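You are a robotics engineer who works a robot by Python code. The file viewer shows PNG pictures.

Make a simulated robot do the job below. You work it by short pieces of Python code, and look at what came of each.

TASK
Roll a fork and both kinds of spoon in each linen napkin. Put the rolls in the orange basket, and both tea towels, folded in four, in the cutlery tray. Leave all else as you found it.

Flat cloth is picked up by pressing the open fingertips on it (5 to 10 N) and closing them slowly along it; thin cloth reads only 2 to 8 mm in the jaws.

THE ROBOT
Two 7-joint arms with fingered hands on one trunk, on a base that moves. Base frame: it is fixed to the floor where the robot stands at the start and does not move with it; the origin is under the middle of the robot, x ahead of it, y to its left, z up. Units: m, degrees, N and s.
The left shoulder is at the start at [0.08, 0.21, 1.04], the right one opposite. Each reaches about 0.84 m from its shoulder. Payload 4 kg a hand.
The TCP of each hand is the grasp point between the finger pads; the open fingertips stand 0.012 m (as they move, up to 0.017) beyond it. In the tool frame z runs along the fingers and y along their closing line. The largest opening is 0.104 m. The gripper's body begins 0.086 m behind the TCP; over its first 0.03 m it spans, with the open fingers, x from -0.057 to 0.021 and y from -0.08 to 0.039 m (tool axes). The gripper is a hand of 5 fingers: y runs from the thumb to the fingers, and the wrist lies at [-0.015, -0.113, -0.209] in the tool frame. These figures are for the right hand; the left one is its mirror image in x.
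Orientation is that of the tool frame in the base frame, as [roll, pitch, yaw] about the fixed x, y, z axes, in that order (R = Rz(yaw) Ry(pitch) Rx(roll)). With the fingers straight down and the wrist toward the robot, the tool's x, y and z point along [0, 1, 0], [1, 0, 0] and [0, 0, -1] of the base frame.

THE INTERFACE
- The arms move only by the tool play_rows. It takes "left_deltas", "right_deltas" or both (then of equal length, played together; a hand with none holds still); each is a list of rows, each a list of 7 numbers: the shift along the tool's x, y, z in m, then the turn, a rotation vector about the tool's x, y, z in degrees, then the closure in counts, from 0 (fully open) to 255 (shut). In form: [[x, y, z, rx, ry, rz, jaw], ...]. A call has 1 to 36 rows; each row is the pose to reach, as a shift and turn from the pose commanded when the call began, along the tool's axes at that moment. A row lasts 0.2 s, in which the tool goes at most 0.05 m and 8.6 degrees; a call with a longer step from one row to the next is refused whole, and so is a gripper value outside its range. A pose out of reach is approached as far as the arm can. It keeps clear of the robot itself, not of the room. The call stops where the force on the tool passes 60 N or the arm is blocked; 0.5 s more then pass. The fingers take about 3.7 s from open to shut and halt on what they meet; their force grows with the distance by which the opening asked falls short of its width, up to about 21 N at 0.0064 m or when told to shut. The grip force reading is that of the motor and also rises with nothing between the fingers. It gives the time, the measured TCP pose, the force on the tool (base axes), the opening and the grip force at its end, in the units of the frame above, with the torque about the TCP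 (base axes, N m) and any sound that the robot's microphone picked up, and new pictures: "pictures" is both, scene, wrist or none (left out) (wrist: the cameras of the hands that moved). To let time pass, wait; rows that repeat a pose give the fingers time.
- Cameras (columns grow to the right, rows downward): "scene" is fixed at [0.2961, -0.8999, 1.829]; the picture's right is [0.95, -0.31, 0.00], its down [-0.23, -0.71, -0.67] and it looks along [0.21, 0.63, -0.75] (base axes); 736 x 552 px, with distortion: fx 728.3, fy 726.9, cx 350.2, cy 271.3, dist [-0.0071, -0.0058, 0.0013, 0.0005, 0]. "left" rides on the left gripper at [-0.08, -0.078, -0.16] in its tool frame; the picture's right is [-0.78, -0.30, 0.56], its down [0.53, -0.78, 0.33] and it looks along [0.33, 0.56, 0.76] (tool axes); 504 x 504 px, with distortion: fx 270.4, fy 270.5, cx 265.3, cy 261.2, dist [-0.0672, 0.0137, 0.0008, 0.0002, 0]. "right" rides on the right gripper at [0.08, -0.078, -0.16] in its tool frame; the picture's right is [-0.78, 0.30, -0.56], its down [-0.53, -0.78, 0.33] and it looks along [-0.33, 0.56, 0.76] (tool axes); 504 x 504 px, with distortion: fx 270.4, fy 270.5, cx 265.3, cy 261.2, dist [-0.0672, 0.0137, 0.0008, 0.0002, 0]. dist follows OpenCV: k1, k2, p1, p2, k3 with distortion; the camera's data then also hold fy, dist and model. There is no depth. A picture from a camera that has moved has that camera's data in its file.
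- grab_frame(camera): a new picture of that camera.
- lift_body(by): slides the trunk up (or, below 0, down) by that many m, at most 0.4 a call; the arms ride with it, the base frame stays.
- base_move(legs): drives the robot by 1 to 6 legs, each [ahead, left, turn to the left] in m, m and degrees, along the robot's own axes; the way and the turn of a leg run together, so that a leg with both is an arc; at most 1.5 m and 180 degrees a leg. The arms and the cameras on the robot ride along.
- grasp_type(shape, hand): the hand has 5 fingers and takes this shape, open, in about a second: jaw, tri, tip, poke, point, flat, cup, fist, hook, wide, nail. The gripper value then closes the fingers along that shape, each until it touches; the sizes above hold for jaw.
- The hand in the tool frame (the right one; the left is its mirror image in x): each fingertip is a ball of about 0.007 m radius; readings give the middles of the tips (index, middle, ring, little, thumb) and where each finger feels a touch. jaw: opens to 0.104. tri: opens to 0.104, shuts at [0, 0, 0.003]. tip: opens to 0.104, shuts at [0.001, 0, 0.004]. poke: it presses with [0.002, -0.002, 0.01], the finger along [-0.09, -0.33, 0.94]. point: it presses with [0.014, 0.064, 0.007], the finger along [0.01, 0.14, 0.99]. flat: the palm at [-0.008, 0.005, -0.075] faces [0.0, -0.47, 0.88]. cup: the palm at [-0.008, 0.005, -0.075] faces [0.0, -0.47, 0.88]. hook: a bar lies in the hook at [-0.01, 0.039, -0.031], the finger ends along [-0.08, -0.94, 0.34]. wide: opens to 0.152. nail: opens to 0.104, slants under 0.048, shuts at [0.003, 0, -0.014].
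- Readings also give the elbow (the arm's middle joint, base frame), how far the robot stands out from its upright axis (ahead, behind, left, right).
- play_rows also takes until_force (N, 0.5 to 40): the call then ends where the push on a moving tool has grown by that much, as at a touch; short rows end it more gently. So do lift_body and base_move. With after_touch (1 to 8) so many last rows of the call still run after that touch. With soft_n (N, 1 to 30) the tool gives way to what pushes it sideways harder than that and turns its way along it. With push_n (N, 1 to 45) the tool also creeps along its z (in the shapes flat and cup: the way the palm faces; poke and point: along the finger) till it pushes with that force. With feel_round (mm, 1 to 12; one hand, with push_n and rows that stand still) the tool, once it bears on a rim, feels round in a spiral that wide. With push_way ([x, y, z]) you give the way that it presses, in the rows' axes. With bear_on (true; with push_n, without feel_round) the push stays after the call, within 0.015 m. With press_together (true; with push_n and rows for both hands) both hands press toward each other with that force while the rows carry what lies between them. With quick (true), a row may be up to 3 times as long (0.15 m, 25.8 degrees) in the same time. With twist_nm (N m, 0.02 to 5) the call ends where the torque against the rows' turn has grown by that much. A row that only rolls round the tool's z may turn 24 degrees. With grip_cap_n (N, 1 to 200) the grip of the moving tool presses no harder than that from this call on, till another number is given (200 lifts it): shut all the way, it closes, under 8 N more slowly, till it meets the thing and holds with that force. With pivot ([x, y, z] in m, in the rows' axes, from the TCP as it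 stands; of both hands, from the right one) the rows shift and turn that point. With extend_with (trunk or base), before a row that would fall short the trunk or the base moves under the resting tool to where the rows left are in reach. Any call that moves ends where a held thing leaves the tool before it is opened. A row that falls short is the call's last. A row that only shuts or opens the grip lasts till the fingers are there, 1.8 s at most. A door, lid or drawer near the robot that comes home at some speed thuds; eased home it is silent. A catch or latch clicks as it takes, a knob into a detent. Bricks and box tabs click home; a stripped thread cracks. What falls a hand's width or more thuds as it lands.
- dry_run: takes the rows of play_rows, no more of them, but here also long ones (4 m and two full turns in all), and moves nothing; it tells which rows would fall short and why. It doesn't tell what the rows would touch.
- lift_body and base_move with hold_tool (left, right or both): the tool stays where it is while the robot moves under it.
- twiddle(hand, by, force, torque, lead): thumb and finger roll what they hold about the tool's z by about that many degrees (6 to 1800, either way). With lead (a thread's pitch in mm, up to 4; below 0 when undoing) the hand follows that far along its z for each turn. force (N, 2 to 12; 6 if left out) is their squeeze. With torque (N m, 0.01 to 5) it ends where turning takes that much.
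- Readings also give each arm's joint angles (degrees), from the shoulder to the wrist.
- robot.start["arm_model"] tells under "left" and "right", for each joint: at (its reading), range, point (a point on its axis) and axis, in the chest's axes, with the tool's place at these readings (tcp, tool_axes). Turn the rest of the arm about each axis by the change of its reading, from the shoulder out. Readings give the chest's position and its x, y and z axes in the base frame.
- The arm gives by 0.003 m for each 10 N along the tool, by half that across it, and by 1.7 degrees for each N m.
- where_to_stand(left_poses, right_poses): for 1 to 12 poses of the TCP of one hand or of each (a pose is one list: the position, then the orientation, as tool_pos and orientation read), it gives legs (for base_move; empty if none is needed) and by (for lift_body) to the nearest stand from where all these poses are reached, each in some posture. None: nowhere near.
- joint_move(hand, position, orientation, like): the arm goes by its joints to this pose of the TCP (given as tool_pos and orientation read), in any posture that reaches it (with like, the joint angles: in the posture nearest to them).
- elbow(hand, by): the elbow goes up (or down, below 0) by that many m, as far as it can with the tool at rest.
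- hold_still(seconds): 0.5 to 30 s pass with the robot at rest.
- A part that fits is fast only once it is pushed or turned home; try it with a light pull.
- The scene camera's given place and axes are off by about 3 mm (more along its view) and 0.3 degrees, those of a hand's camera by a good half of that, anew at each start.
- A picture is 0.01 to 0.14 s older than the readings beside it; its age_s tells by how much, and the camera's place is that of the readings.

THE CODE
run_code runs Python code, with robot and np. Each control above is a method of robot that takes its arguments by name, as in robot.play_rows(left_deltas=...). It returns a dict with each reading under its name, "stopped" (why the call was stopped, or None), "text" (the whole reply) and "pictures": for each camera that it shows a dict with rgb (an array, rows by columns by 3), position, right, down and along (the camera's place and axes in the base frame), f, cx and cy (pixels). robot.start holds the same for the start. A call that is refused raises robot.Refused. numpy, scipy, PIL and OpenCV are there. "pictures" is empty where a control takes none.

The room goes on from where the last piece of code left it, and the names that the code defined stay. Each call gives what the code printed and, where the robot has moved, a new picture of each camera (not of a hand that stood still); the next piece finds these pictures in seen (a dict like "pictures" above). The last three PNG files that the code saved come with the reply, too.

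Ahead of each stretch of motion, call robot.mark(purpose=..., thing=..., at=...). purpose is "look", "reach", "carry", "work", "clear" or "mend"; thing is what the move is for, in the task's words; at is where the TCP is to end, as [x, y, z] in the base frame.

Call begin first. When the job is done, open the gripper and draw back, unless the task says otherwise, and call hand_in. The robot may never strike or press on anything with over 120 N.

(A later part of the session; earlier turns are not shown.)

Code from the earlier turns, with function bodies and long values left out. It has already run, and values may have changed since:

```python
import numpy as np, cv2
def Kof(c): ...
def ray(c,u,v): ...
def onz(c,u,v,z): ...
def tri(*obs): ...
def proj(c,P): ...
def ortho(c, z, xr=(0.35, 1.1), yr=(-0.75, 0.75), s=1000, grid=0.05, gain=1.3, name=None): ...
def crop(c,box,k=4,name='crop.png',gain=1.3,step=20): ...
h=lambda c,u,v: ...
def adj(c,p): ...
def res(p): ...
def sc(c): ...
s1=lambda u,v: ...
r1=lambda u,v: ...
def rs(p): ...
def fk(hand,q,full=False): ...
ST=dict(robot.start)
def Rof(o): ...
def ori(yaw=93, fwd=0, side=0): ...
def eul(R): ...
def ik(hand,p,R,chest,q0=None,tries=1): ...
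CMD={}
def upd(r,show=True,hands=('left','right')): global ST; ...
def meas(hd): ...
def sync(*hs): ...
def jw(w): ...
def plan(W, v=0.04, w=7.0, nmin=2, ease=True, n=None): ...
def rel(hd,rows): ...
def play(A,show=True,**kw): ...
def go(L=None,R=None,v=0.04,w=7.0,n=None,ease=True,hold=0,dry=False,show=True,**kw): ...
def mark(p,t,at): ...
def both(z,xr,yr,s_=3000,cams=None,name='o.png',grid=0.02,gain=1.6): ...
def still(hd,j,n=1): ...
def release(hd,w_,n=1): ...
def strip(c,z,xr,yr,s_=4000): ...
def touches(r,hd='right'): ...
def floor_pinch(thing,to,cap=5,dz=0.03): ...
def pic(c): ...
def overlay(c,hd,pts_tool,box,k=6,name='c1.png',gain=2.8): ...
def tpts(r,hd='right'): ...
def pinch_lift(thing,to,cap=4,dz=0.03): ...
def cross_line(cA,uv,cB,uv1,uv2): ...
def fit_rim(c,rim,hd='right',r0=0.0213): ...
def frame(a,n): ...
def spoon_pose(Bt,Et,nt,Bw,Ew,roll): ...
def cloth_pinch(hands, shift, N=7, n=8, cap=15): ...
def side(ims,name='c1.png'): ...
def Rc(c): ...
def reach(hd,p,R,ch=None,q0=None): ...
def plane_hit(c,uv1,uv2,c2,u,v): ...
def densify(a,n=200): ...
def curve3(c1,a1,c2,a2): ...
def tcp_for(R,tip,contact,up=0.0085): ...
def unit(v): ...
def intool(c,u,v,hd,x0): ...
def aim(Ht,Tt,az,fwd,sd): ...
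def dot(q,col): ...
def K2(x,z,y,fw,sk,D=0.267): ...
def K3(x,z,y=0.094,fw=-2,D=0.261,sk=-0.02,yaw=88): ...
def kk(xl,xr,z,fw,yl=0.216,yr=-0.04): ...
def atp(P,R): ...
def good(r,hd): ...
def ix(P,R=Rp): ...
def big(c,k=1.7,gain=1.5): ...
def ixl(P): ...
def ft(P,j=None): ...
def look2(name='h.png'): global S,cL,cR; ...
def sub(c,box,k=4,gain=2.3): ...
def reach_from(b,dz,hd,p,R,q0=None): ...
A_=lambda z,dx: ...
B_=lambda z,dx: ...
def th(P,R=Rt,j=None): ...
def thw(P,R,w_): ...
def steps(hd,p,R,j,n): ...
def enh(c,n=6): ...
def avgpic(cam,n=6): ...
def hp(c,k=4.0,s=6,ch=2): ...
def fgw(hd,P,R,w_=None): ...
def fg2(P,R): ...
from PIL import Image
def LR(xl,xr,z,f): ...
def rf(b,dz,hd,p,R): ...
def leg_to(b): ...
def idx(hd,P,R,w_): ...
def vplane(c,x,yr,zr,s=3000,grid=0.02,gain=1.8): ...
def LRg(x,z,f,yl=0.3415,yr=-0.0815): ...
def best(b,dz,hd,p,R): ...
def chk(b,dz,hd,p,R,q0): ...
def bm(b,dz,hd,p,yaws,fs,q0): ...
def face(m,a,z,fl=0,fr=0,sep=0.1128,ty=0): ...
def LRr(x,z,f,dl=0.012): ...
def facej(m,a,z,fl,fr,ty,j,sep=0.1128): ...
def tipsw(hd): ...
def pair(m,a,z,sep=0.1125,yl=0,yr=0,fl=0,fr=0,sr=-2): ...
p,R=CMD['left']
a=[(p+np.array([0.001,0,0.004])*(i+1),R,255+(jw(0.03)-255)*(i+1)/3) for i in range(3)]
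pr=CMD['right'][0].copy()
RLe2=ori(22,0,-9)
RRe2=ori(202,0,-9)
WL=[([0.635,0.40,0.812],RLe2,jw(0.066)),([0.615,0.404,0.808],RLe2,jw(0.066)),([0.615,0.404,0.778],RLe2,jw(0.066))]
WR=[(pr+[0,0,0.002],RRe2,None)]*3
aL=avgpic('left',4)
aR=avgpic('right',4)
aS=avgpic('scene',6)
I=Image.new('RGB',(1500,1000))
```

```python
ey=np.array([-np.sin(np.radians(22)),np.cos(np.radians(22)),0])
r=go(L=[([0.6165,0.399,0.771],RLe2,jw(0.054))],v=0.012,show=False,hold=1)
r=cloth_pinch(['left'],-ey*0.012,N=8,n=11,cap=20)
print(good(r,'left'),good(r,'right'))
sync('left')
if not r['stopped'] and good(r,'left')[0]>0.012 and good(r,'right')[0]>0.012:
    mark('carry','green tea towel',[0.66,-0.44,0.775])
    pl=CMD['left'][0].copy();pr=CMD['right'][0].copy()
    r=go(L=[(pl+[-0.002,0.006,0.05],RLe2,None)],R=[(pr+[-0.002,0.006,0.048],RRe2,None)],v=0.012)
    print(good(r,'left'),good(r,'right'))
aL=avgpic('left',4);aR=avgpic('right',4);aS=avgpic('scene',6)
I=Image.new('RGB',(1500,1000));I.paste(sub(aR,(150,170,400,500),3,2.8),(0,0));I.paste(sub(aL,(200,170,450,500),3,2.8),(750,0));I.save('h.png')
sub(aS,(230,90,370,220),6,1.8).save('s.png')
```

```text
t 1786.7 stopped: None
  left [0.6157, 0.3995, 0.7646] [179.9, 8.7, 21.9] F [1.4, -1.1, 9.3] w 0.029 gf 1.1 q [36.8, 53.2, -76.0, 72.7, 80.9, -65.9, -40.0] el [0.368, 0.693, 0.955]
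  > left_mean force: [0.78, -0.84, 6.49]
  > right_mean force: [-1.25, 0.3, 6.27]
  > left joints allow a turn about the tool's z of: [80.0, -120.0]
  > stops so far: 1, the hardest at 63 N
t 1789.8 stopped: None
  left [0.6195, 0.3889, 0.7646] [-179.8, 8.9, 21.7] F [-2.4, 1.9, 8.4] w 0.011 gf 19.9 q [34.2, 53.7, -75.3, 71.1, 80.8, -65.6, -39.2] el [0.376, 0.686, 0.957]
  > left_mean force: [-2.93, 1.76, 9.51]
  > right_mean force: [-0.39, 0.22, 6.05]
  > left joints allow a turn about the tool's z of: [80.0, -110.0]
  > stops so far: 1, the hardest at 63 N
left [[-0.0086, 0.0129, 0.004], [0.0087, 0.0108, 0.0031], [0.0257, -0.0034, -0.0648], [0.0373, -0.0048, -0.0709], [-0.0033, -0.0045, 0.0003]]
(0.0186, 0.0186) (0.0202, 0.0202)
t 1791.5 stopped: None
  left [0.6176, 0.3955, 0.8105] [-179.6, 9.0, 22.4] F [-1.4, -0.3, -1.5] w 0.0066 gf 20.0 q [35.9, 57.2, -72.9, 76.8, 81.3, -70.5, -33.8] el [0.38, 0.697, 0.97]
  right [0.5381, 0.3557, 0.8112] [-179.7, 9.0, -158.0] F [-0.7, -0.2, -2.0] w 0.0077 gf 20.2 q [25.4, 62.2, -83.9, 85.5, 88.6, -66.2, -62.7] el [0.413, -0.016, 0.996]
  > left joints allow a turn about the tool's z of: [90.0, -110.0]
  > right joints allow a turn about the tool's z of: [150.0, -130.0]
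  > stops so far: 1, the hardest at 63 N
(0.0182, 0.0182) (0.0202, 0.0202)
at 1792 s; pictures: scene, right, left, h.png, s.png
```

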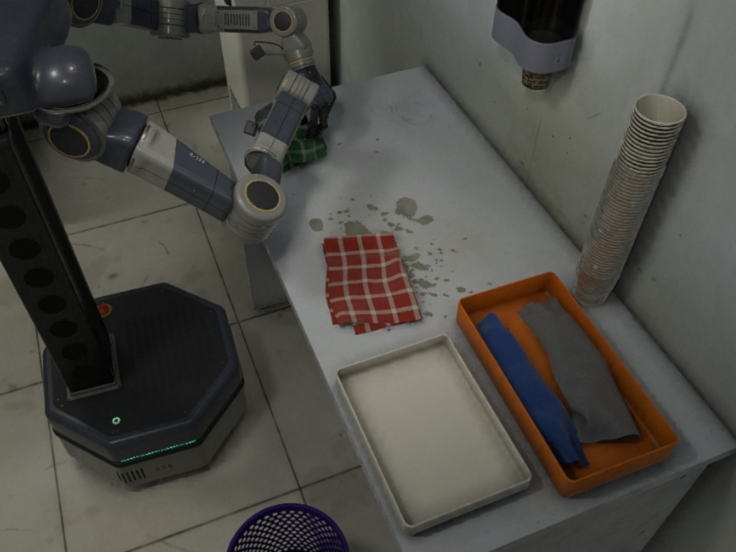

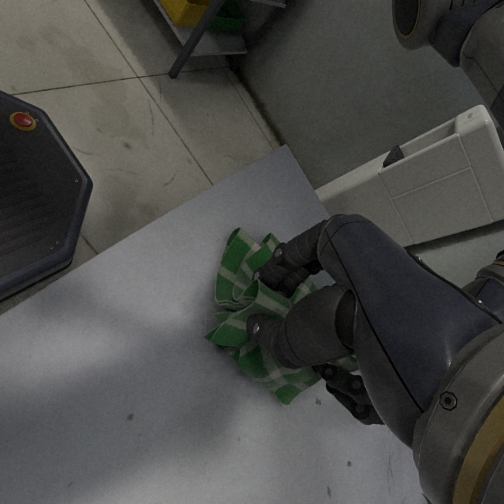

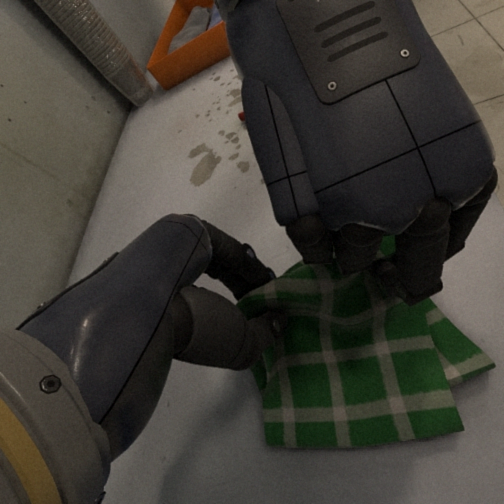

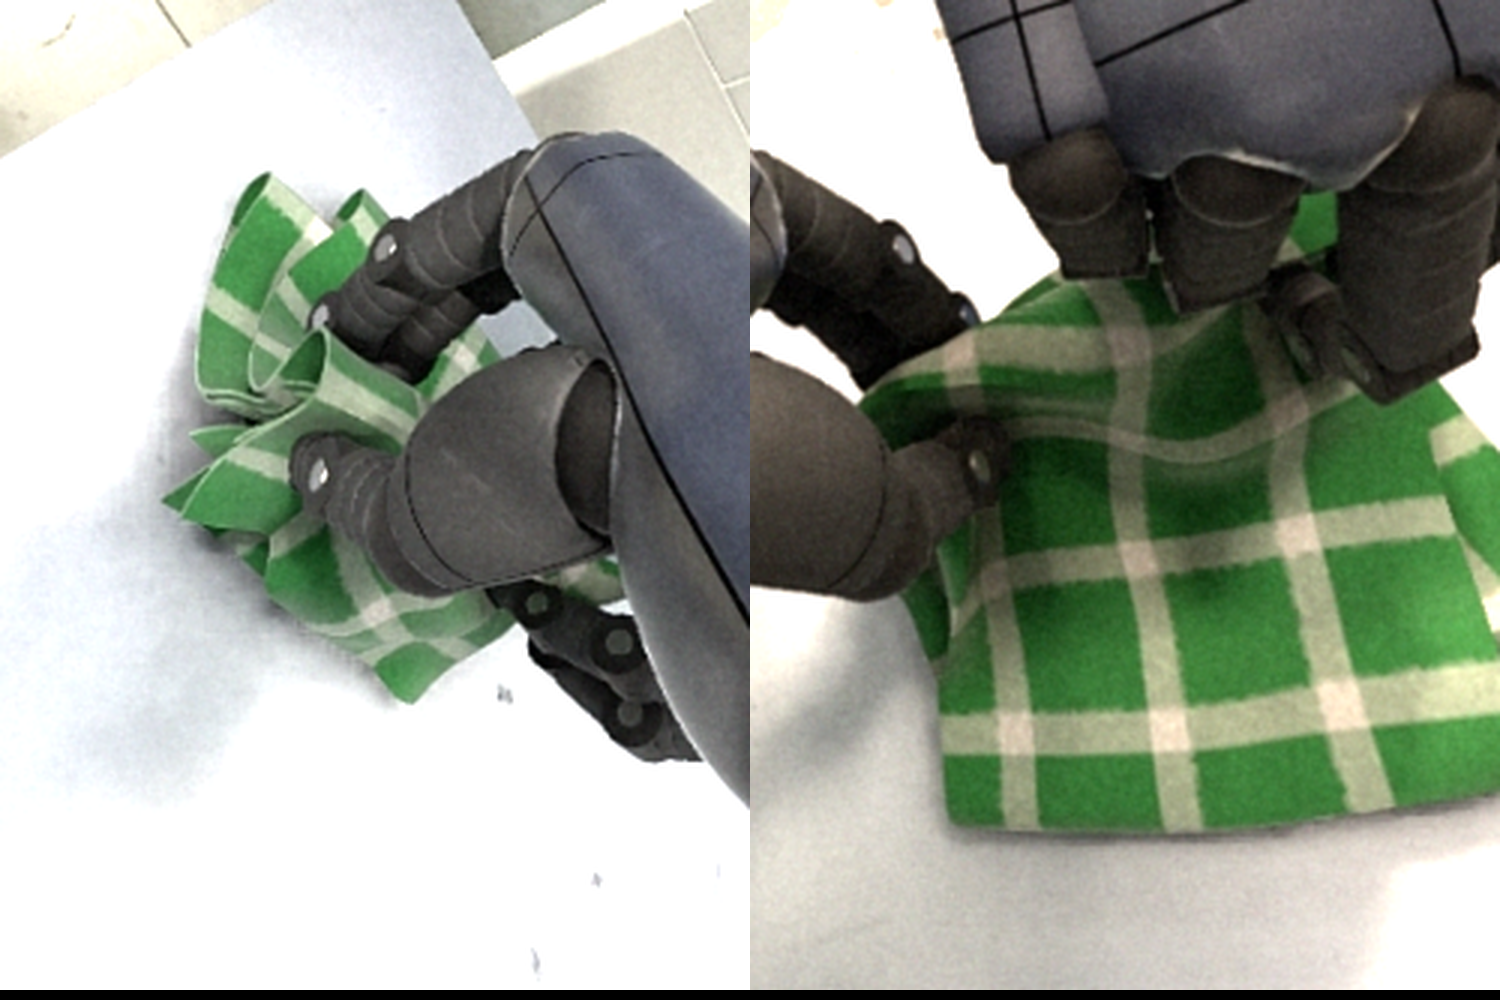

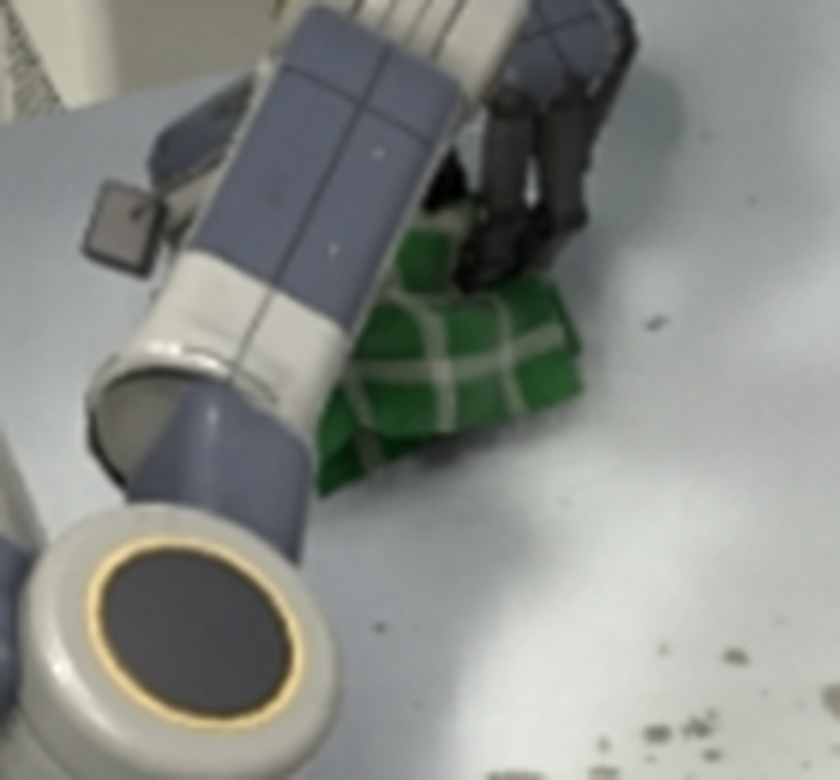

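```python
pl=CMD['left'][0].copy();pr=CMD['right'][0].copy();d=pl-pr;print(d,np.degrees(np.arctan2(d[1],d[0])),np.linalg.norm(d))
SEP=float(np.linalg.norm(d[:2]));A0=float(np.degrees(np.arctan2(d[1],d[0])))
def gp(m,a,z,fl=0,fr=0,ty=0):
    # a = yaw of the hands; the pinch line keeps its angle to them
    b=np.radians(a+A0-22);d=np.array([np.cos(b),np.sin(b),0]);c=np.array([m[0],m[1],z])
    return (c+d*SEP/2,ori(a,fl,-9),None),(c-d*SEP/2,ori(180+a+ty,fr,-9),None)
m=(pl+pr)/2
W=[gp((m[0]-0.008,m[1]+0.02),22,0.88),gp((m[0]+0.01,m[1]-0.02),24,0.96)]
r=go(L=[w[0] for w in W],R=[w[1] for w in W],v=0.02,w=4)
print(good(r,'left'),good(r,'right'))
aL=avgpic('left',4);aR=avgpic('right',4);aS=avgpic('scene',6)
I=Image.new('RGB',(1500,1000));I.paste(sub(aR,(120,170,370,500),3,2.8),(0,0));I.paste(sub(aL,(200,170,450,500),3,2.8),(750,0));I.save('h.png')
sub(aS,(230,50,370,180),6,1.8).save('s.png')
```

```text
[ 0.0792  0.039  -0.0008] 26.216752856419248 0.0882852196010182
t 1796.9 stopped: None
  left [0.6268, 0.3759, 0.9555] [-179.6, 9.1, 24.1] F [-2.2, -1.0, 0.4] w 0.0066 gf 20.1 q [30.4, 73.7, -63.8, 79.5, 89.1, -80.3, -19.2] el [0.426, 0.695, 1.045]
  right [0.5493, 0.3357, 0.9553] [-179.3, 8.6, -155.9] F [-1.2, 0.9, -1.9] w 0.0077 gf 19.9 q [24.1, 77.2, -69.8, 87.0, 100.8, -81.6, -56.8] el [0.441, -0.021, 1.065]
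  > left joints allow a turn about the tool's z of: [70.0, -110.0]
  > right joints allow a turn about the tool's z of: [200.0, -130.0]
  > stops so far: 1, the hardest at 63 N
(0.0182, 0.0182) (0.0202, 0.0202)
at 1797 s; pictures: scene, right, left, h.png, s.png
```

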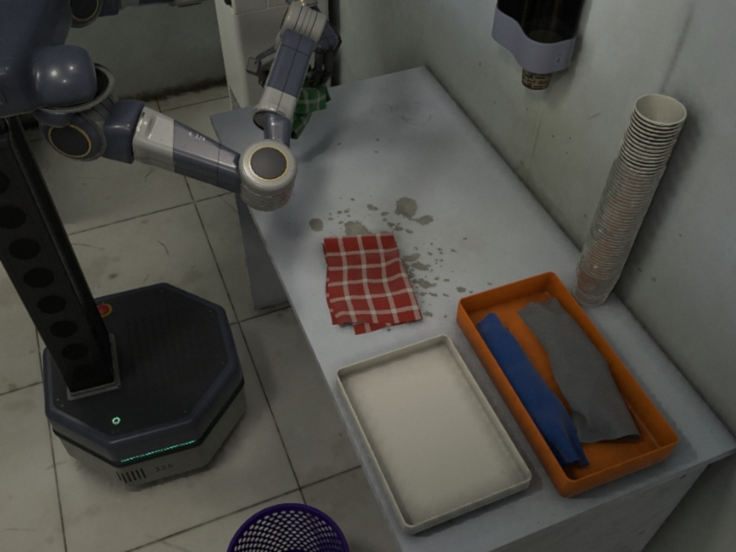

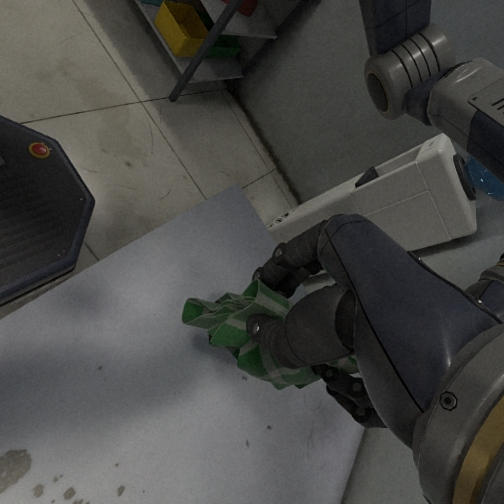

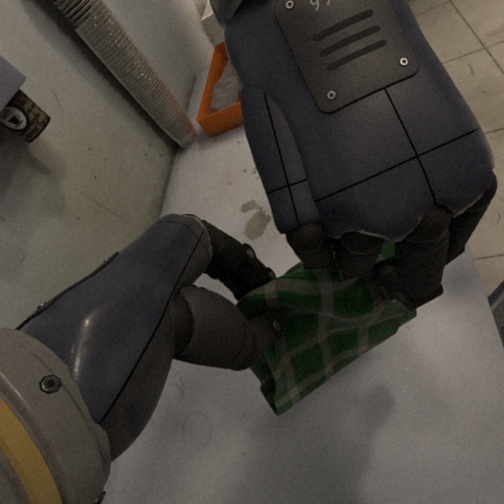

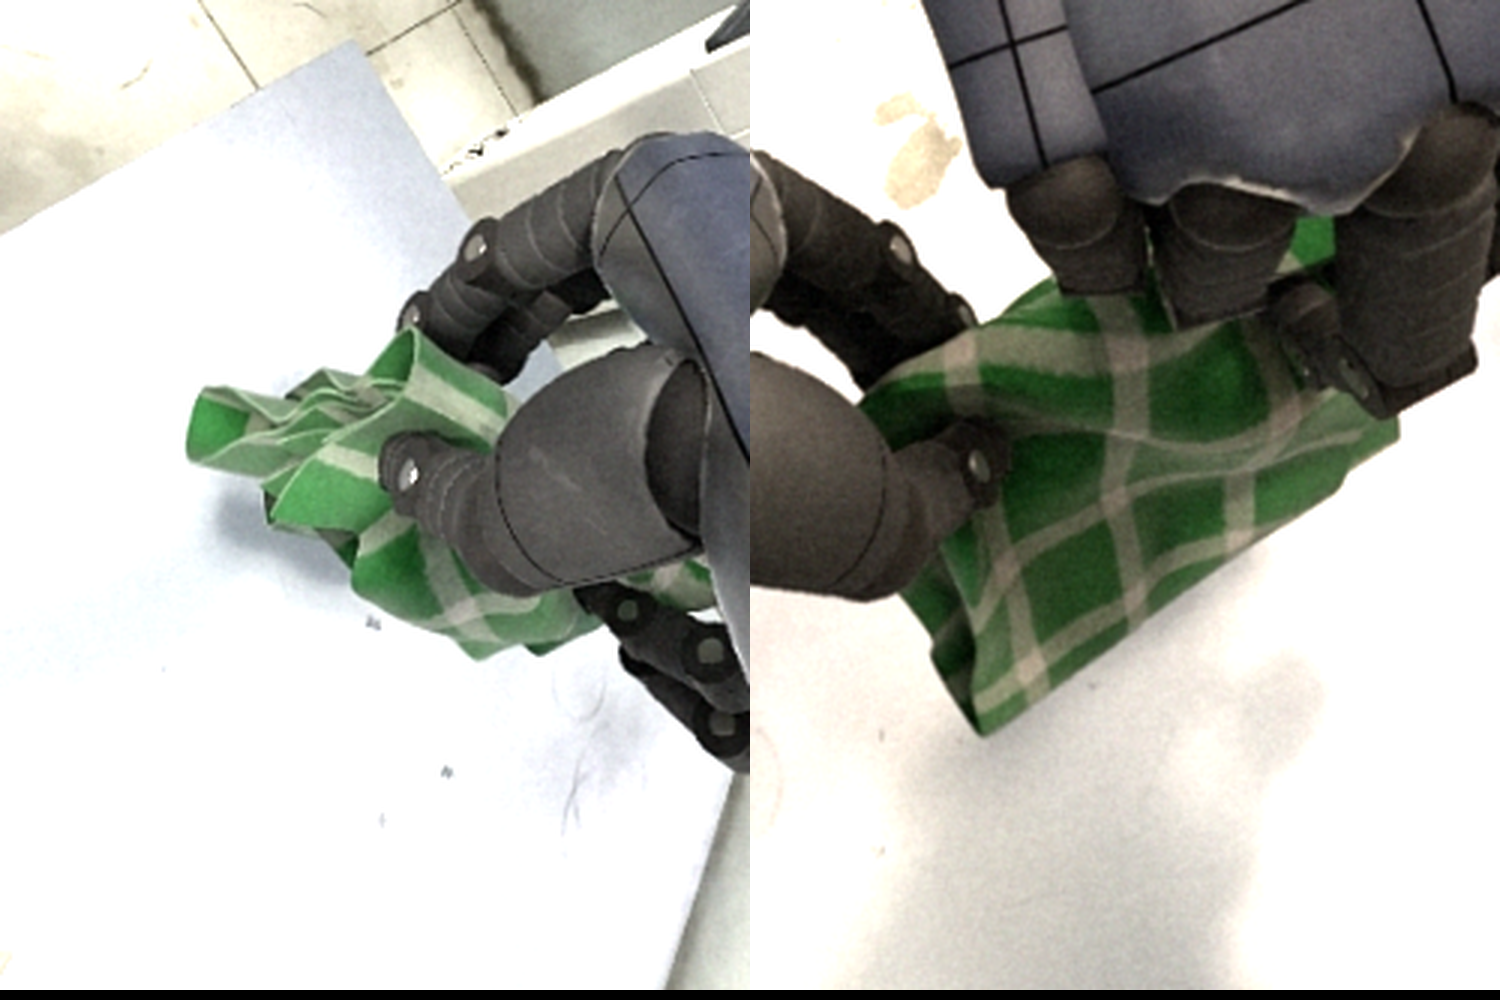

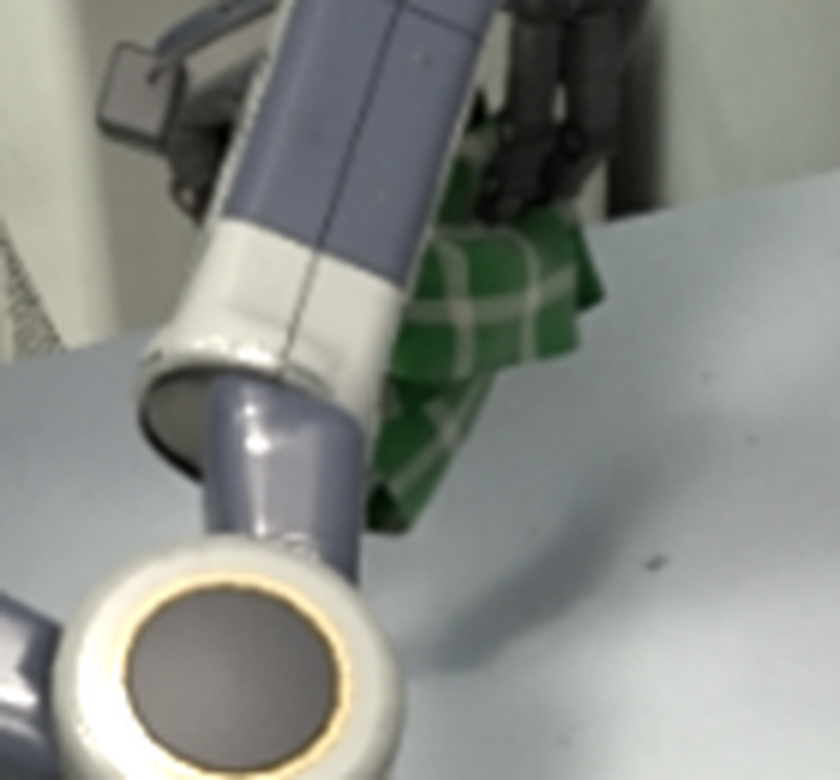

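```python
mark('carry','green tea towel',[0.66,-0.40,0.772])
r=robot.base_move(legs=[leg_to((0.272,0.100,-38))]);upd(r);sync()
print(good(r,'left'),good(r,'right'),ST['robot x, y, heading'])
W1=[gp((0.625,-0.25),-6,0.93,2,0,-1),gp((0.612,-0.31),1,0.885,4,-1,-2)]
W2=[gp((0.612,-0.355),2,0.855,5,-2,-2),gp((0.614,-0.42),2,0.825,6,-2,-2)]
W3=[gp((0.614,-0.41),2,0.80,4,-1,-2),gp((0.614,-0.40),2,0.768,2,0,-2)]
W=W1+W2+W3
r=go(L=[w[0] for w in W],R=[w[1] for w in W],v=0.025,w=5,dry=True)
```

```text
t 1800.3 stopped: None
  left [0.7141, -0.1731, 0.9559] [-179.7, 9.1, -13.5] F [-1.1, 0.8, 1.2] w 0.0066 gf 19.7 q [30.4, 73.7, -63.7, 79.5, 89.2, -80.3, -19.2] el [0.7489, 0.202, 1.045]
  right [0.6278, -0.1578, 0.9552] [-179.4, 8.8, 166.6] F [-1.2, 0.0, -1.9] w 0.0073 gf 19.8 q [24.2, 77.1, -69.7, 87.2, 100.7, -81.5, -56.9] el [0.324, -0.376, 1.064]
  > stops so far: 1, the hardest at 63 N
(0.0182, 0.0182) (0.0199, 0.0213) [0.2716, 0.1075, -38.1]
17 rows; every row is in reach
left fingertips at the last pose, as now bent (base frame): [[0.65, -0.408, 0.766], [0.667, -0.404, 0.764], [0.693, -0.388, 0.828], [0.706, -0.386, 0.832], [0.655, -0.39, 0.767]]
right fingertips at the last pose, as now bent (base frame): [[0.562, -0.395, 0.763], [0.579, -0.394, 0.766], [0.585, -0.409, 0.837], [0.596, -0.41, 0.844], [0.573, -0.413, 0.766]]
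at 1800 s; pictures: scene, right, left
```

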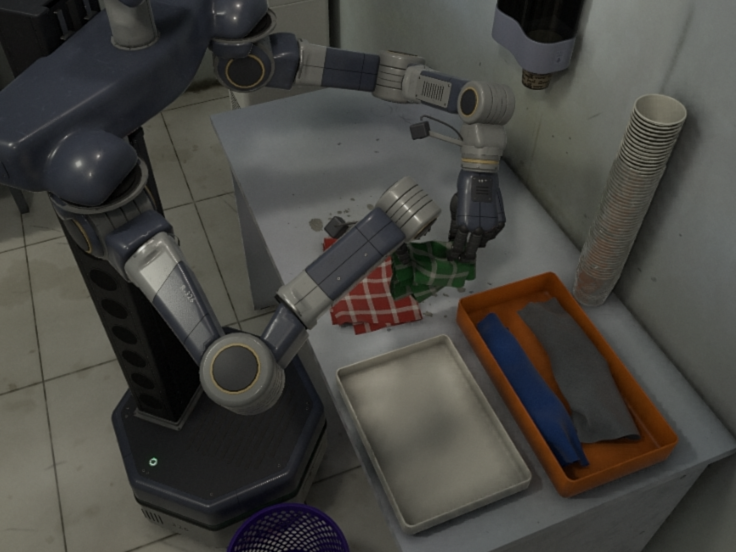

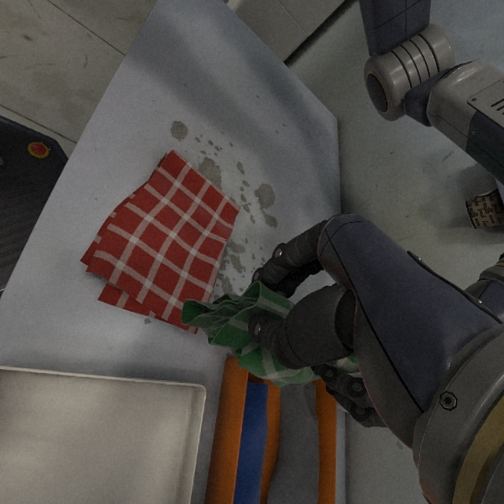

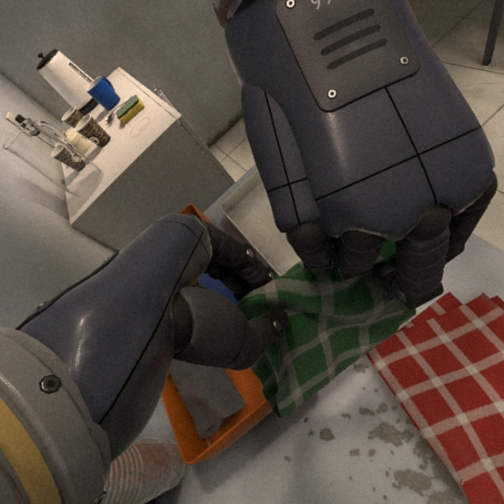

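```python
W1=[gp((0.62,-0.24),-6,0.935,2,0,-1),gp((0.60,-0.305),2,0.895,4,-1,-2)]
r=go(L=[w[0] for w in W1],R=[w[1] for w in W1],v=0.025,w=5)
print(good(r,'left'),good(r,'right'))
aL=avgpic('left',4);aR=avgpic('right',4);aS=avgpic('scene',6)
I=Image.new('RGB',(1500,1000));I.paste(sub(aR,(120,170,370,500),3,2.8),(0,0));I.paste(sub(aL,(200,170,450,500),3,2.8),(750,0));I.save('h.png')
sub(aS,(330,290,510,450),5,1.8).save('s.png')
```

```text
t 1804.1 stopped: None
  left [0.6447, -0.3001, 0.895] [176.0, 8.8, 1.4] F [-0.1, 1.5, 0.5] w 0.0066 gf 19.9 q [13.1, 69.0, -71.3, 75.4, 67.8, -59.7, 8.2] el [0.724, 0.122, 1.024]
  right [0.5567, -0.3099, 0.8949] [-179.0, 9.0, -179.9] F [-0.5, 0.0, -0.9] w 0.0073 gf 20.3 q [40.1, 71.4, -71.0, 74.8, 103.7, -97.8, -95.2] el [0.245, -0.39, 1.036]
  > left joints allow a turn about the tool's z of: [80.0, -130.0]
  > right joints allow a turn about the tool's z of: [170.0, -100.0]
  > stops so far: 1, the hardest at 63 N
(0.0182, 0.0182) (0.0199, 0.0213)
at 1804 s; pictures: scene, right, left, h.png, s.png
```

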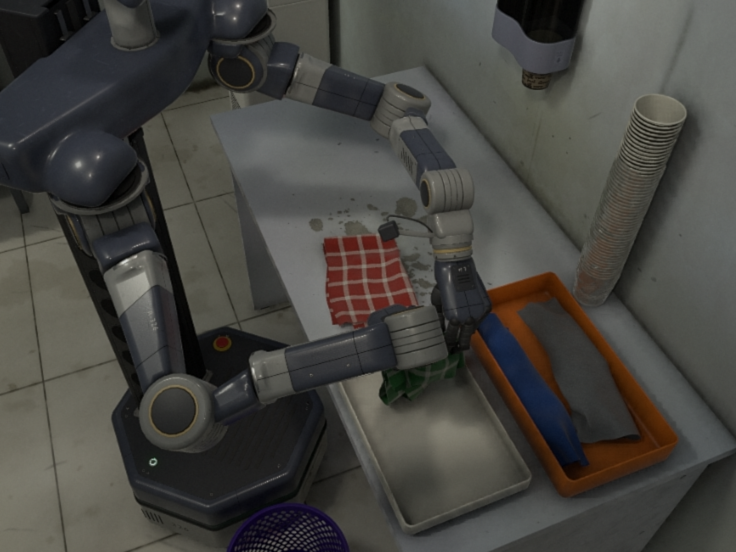

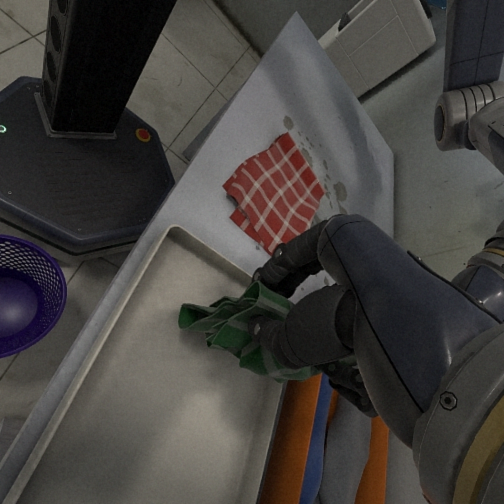

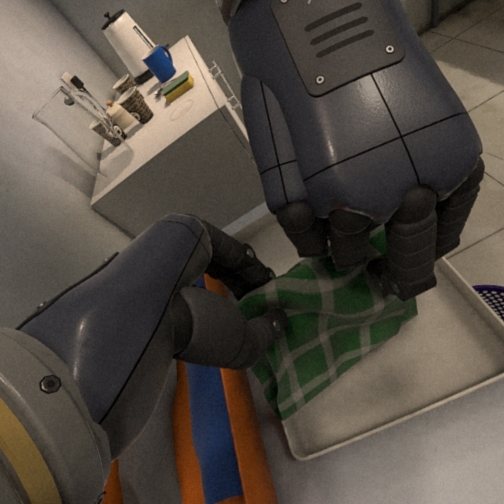

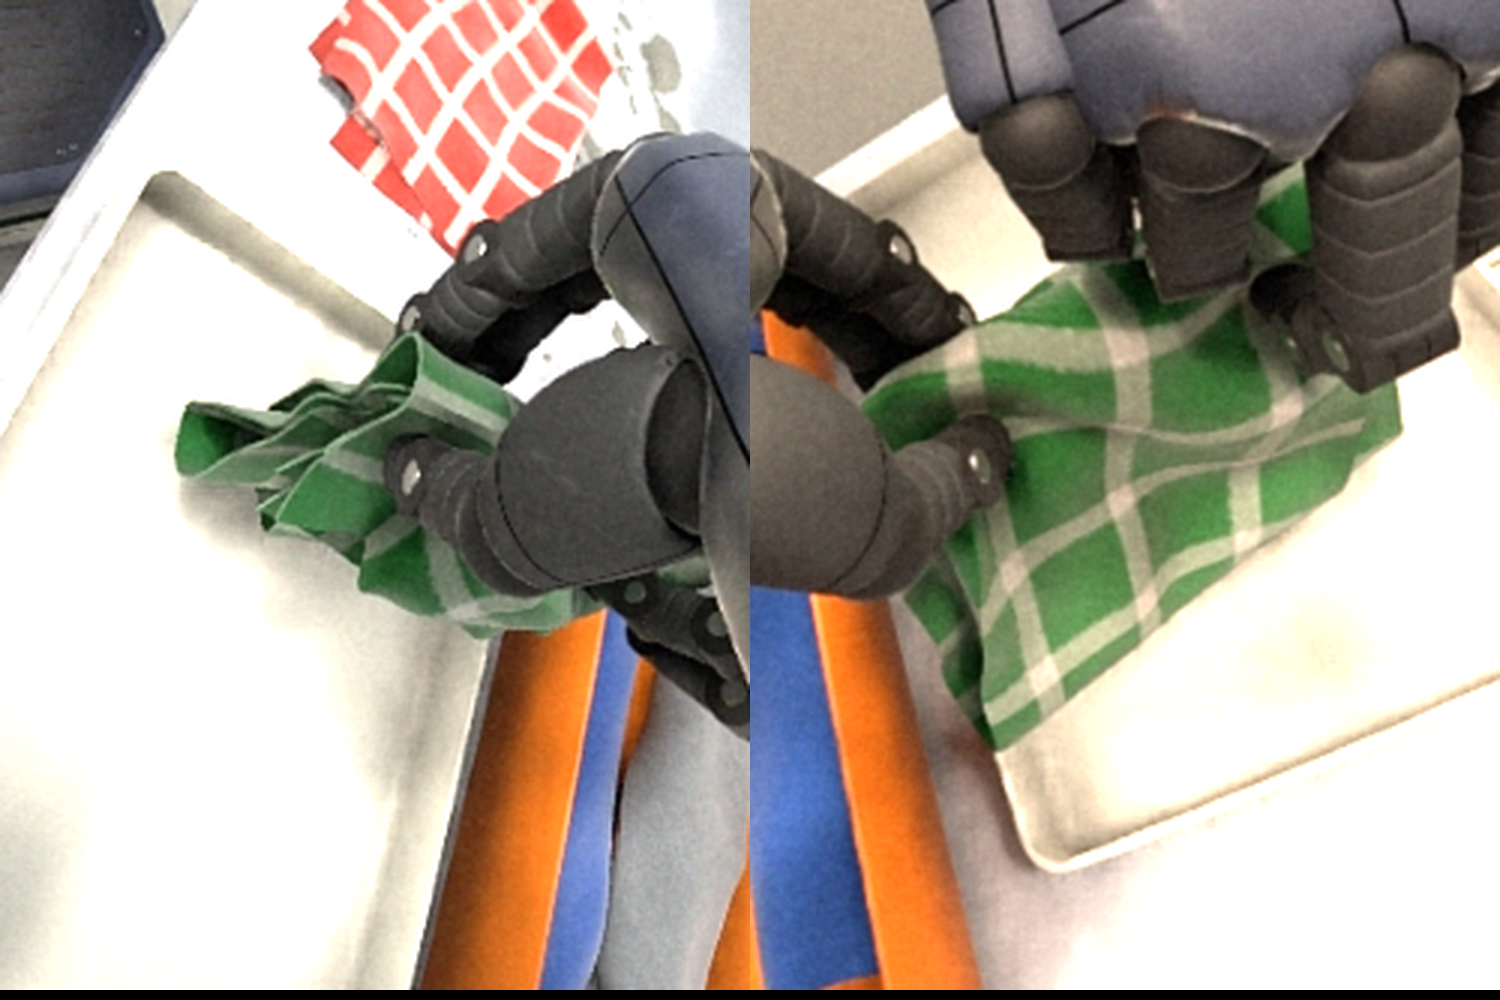

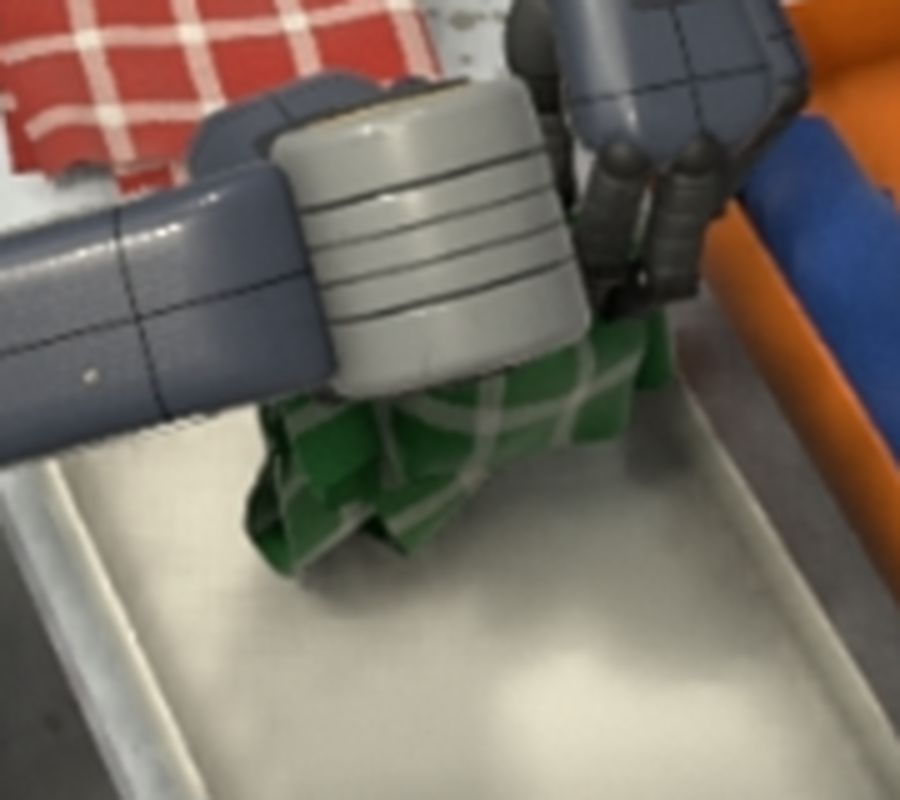

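```python
W=[gp((0.601,-0.362),2,0.853,4,-1,-2),gp((0.603,-0.412),2,0.82,4,-1,-2),gp((0.603,-0.409),2,0.795,3,0,-2),gp((0.603,-0.40),2,0.774,2,0,-2)]
r=go(L=[w[0] for w in W],R=[w[1] for w in W],v=0.018,w=5)
print(good(r,'left'),good(r,'right'))
aL=avgpic('left',4);aR=avgpic('right',4);aS=avgpic('scene',6)
I=Image.new('RGB',(1500,1000));I.paste(sub(aR,(120,170,370,500),3,2.8),(0,0));I.paste(sub(aL,(200,170,450,500),3,2.8),(750,0));I.save('h.png')
both(0.76,(0.48,0.74),(-0.54,-0.2),2000,cams=[aS,aR,aL],name='o.png',gain=2.2)
```

```text
t 1807.1 stopped: None
  left [0.6469, -0.3963, 0.7779] [177.8, 9.0, 1.8] F [-1.5, 1.6, 8.7] w 0.0066 gf 20.0 q [-12.0, 66.5, -66.7, 32.6, 75.7, -44.6, -13.5] el [0.653, 0.025, 1.011]
  right [0.5594, -0.4045, 0.7753] [-179.9, 9.3, -180.0] F [0.7, -0.8, 2.0] w 0.0073 gf 19.8 q [33.5, 67.0, -74.6, 41.5, 99.1, -95.4, -125.1] el [0.274, -0.376, 1.016]
  > left joints allow a turn about the tool's z of: [20.0, -70.0]
  > right joints allow a turn about the tool's z of: [230.0, -60.0]
  > stops so far: 1, the hardest at 63 N
(0.0182, 0.0182) (0.0199, 0.0213)
at 1807 s; pictures: scene, right, left, h.png, o.png
```

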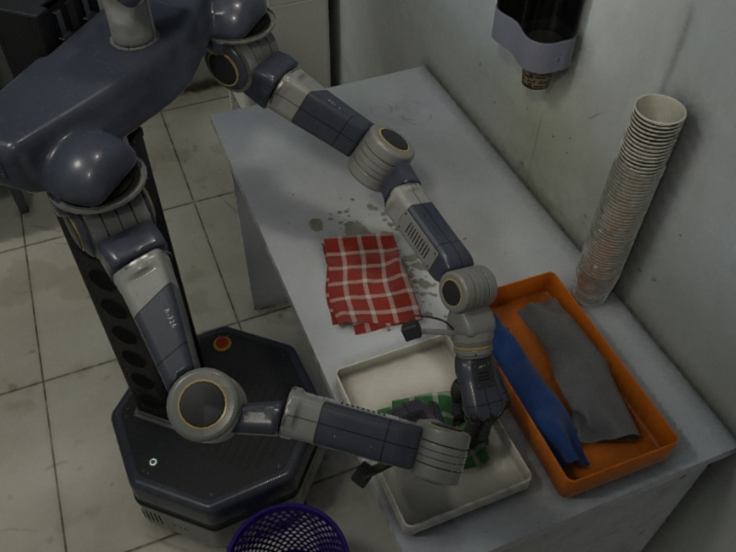

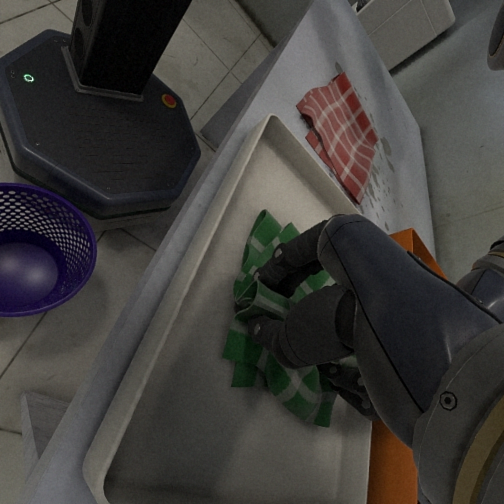

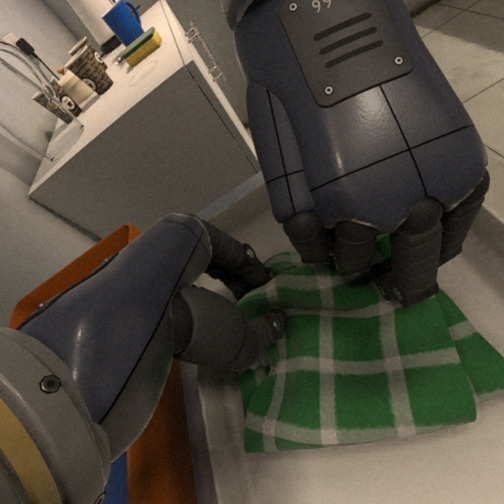

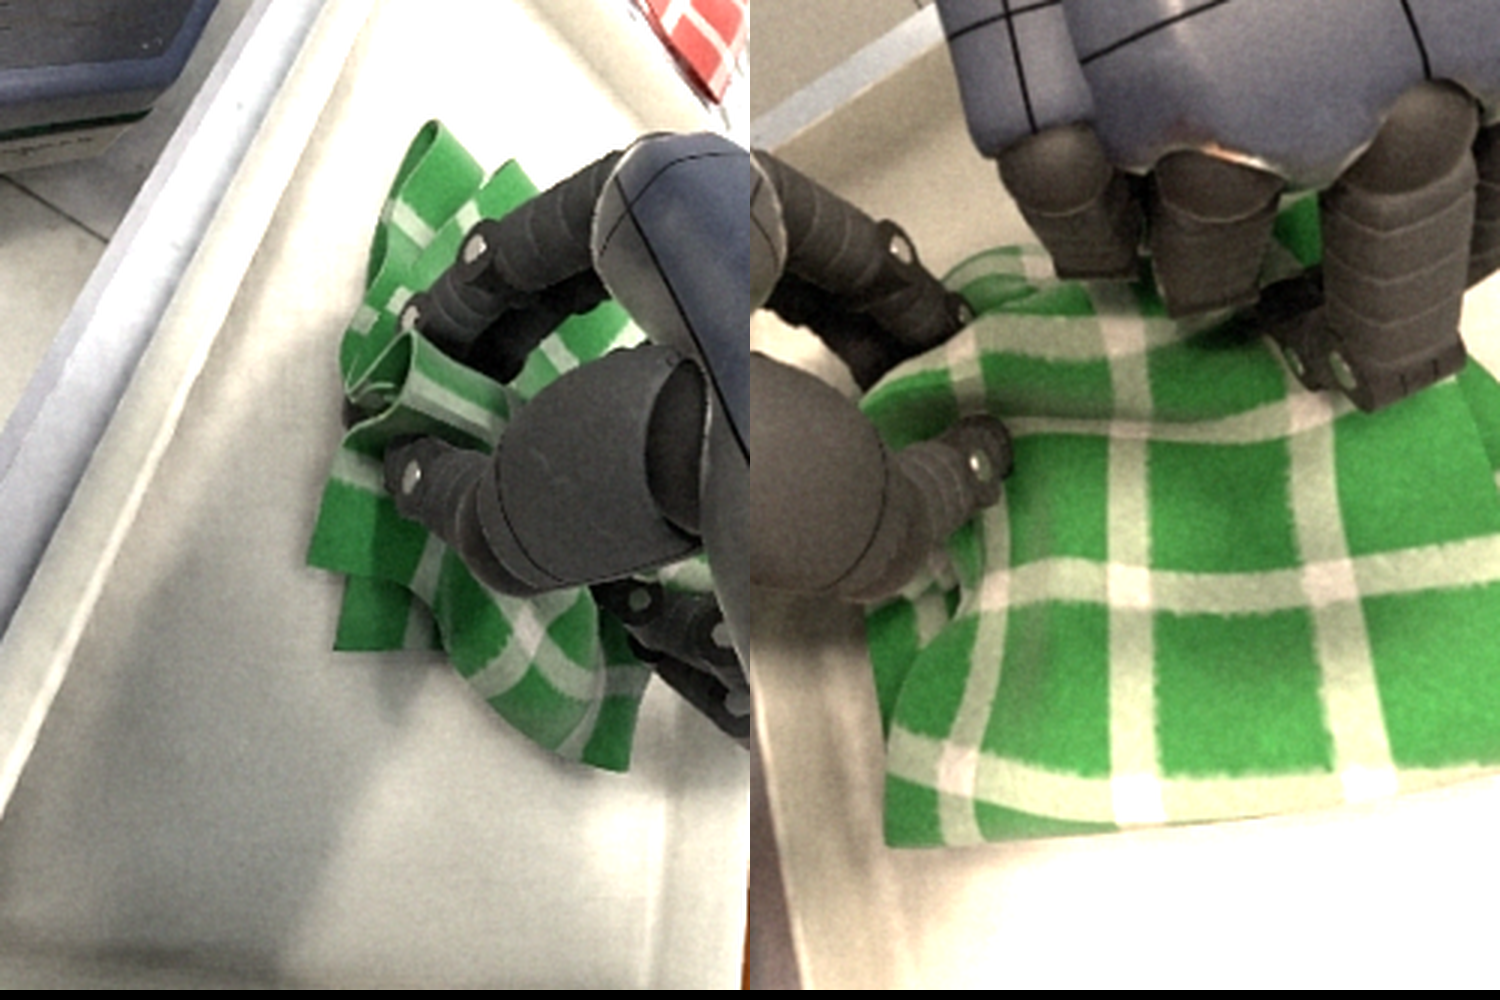

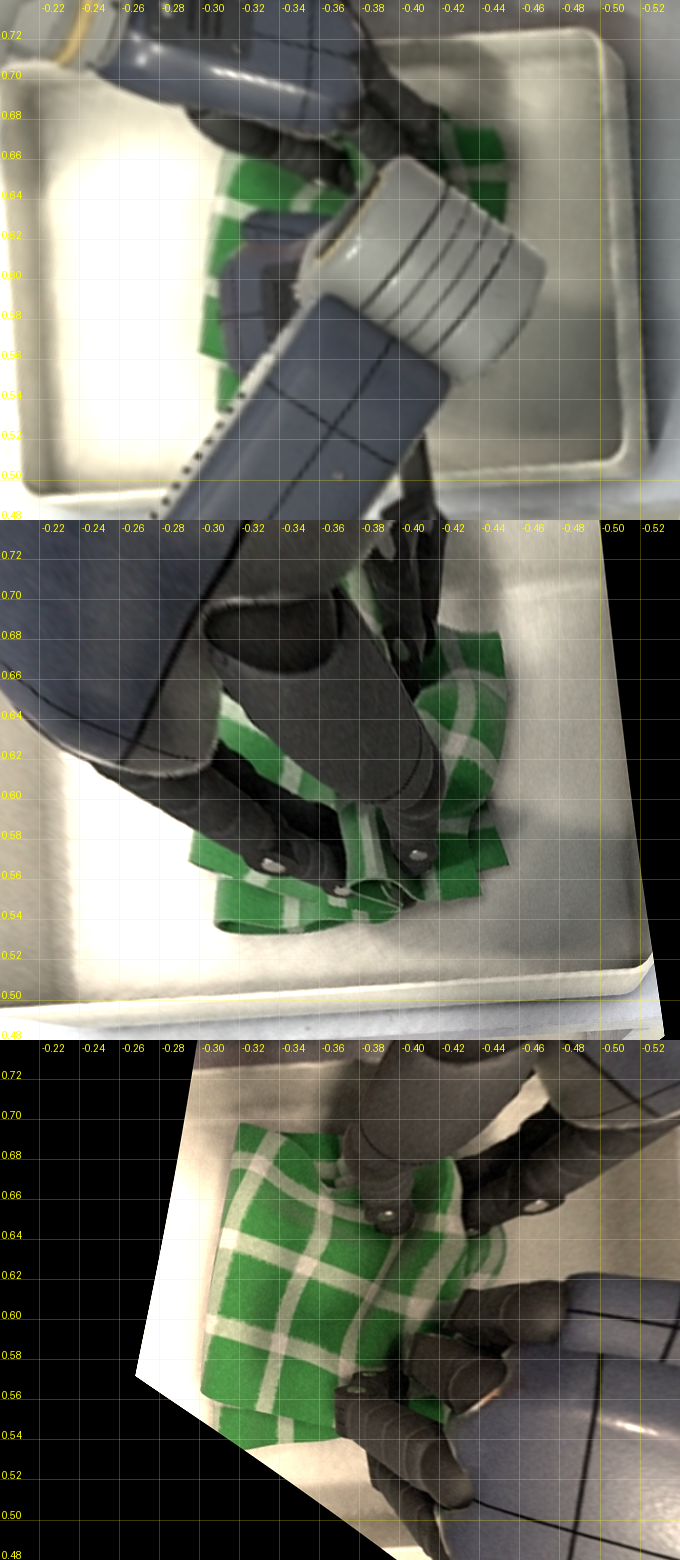

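```python
mark('work','green tea towel',[0.647,-0.396,0.768])
sync()
A={}
n=9
for hd in ('left','right'):
    p,R=CMD[hd]
    A[hd]=[(p,R,jw(0.012+(0.078-0.012)*i/(n-1))) for i in range(n)];A[hd]+=[A[hd][-1]]*2
r=play(A,push_n=4)
sync()
aL=avgpic('left',4);aR=avgpic('right',4);aS=avgpic('scene',6)
I=Image.new('RGB',(1500,1000));I.paste(sub(aR,(120,170,370,500),3,2.8),(0,0));I.paste(sub(aL,(200,170,450,500),3,2.8),(750,0));I.save('h.png')
both(0.76,(0.48,0.74),(-0.54,-0.2),2000,cams=[aS,aR,aL],name='o.png',gain=2.2)
```

```text
t 1812.0 stopped: None
  left [0.6468, -0.3952, 0.7709] [178.3, 8.9, 1.8] F [-0.2, -0.4, 3.7] w 0.0605 gf 2.0 q [-12.5, 66.1, -66.6, 31.6, 75.8, -44.4, -14.1] el [0.651, 0.024, 1.01]
  right [0.561, -0.4037, 0.769] [179.3, 9.2, 180.0] F [-0.8, 1.5, 4.0] w 0.064 gf 1.4 q [32.3, 66.6, -74.2, 39.2, 99.2, -95.6, -126.4] el [0.28, -0.373, 1.014]
  > left_mean force: [-0.41, -1.27, 3.46]
  > right_mean force: [-0.15, -1.06, 2.54]
  > left joints allow a turn about the tool's z of: [20.0, -70.0]
  > right joints allow a turn about the tool's z of: [230.0, -60.0]
  > stops so far: 1, the hardest at 63 N
at 1812 s; pictures: scene, right, left, h.png, o.png
```

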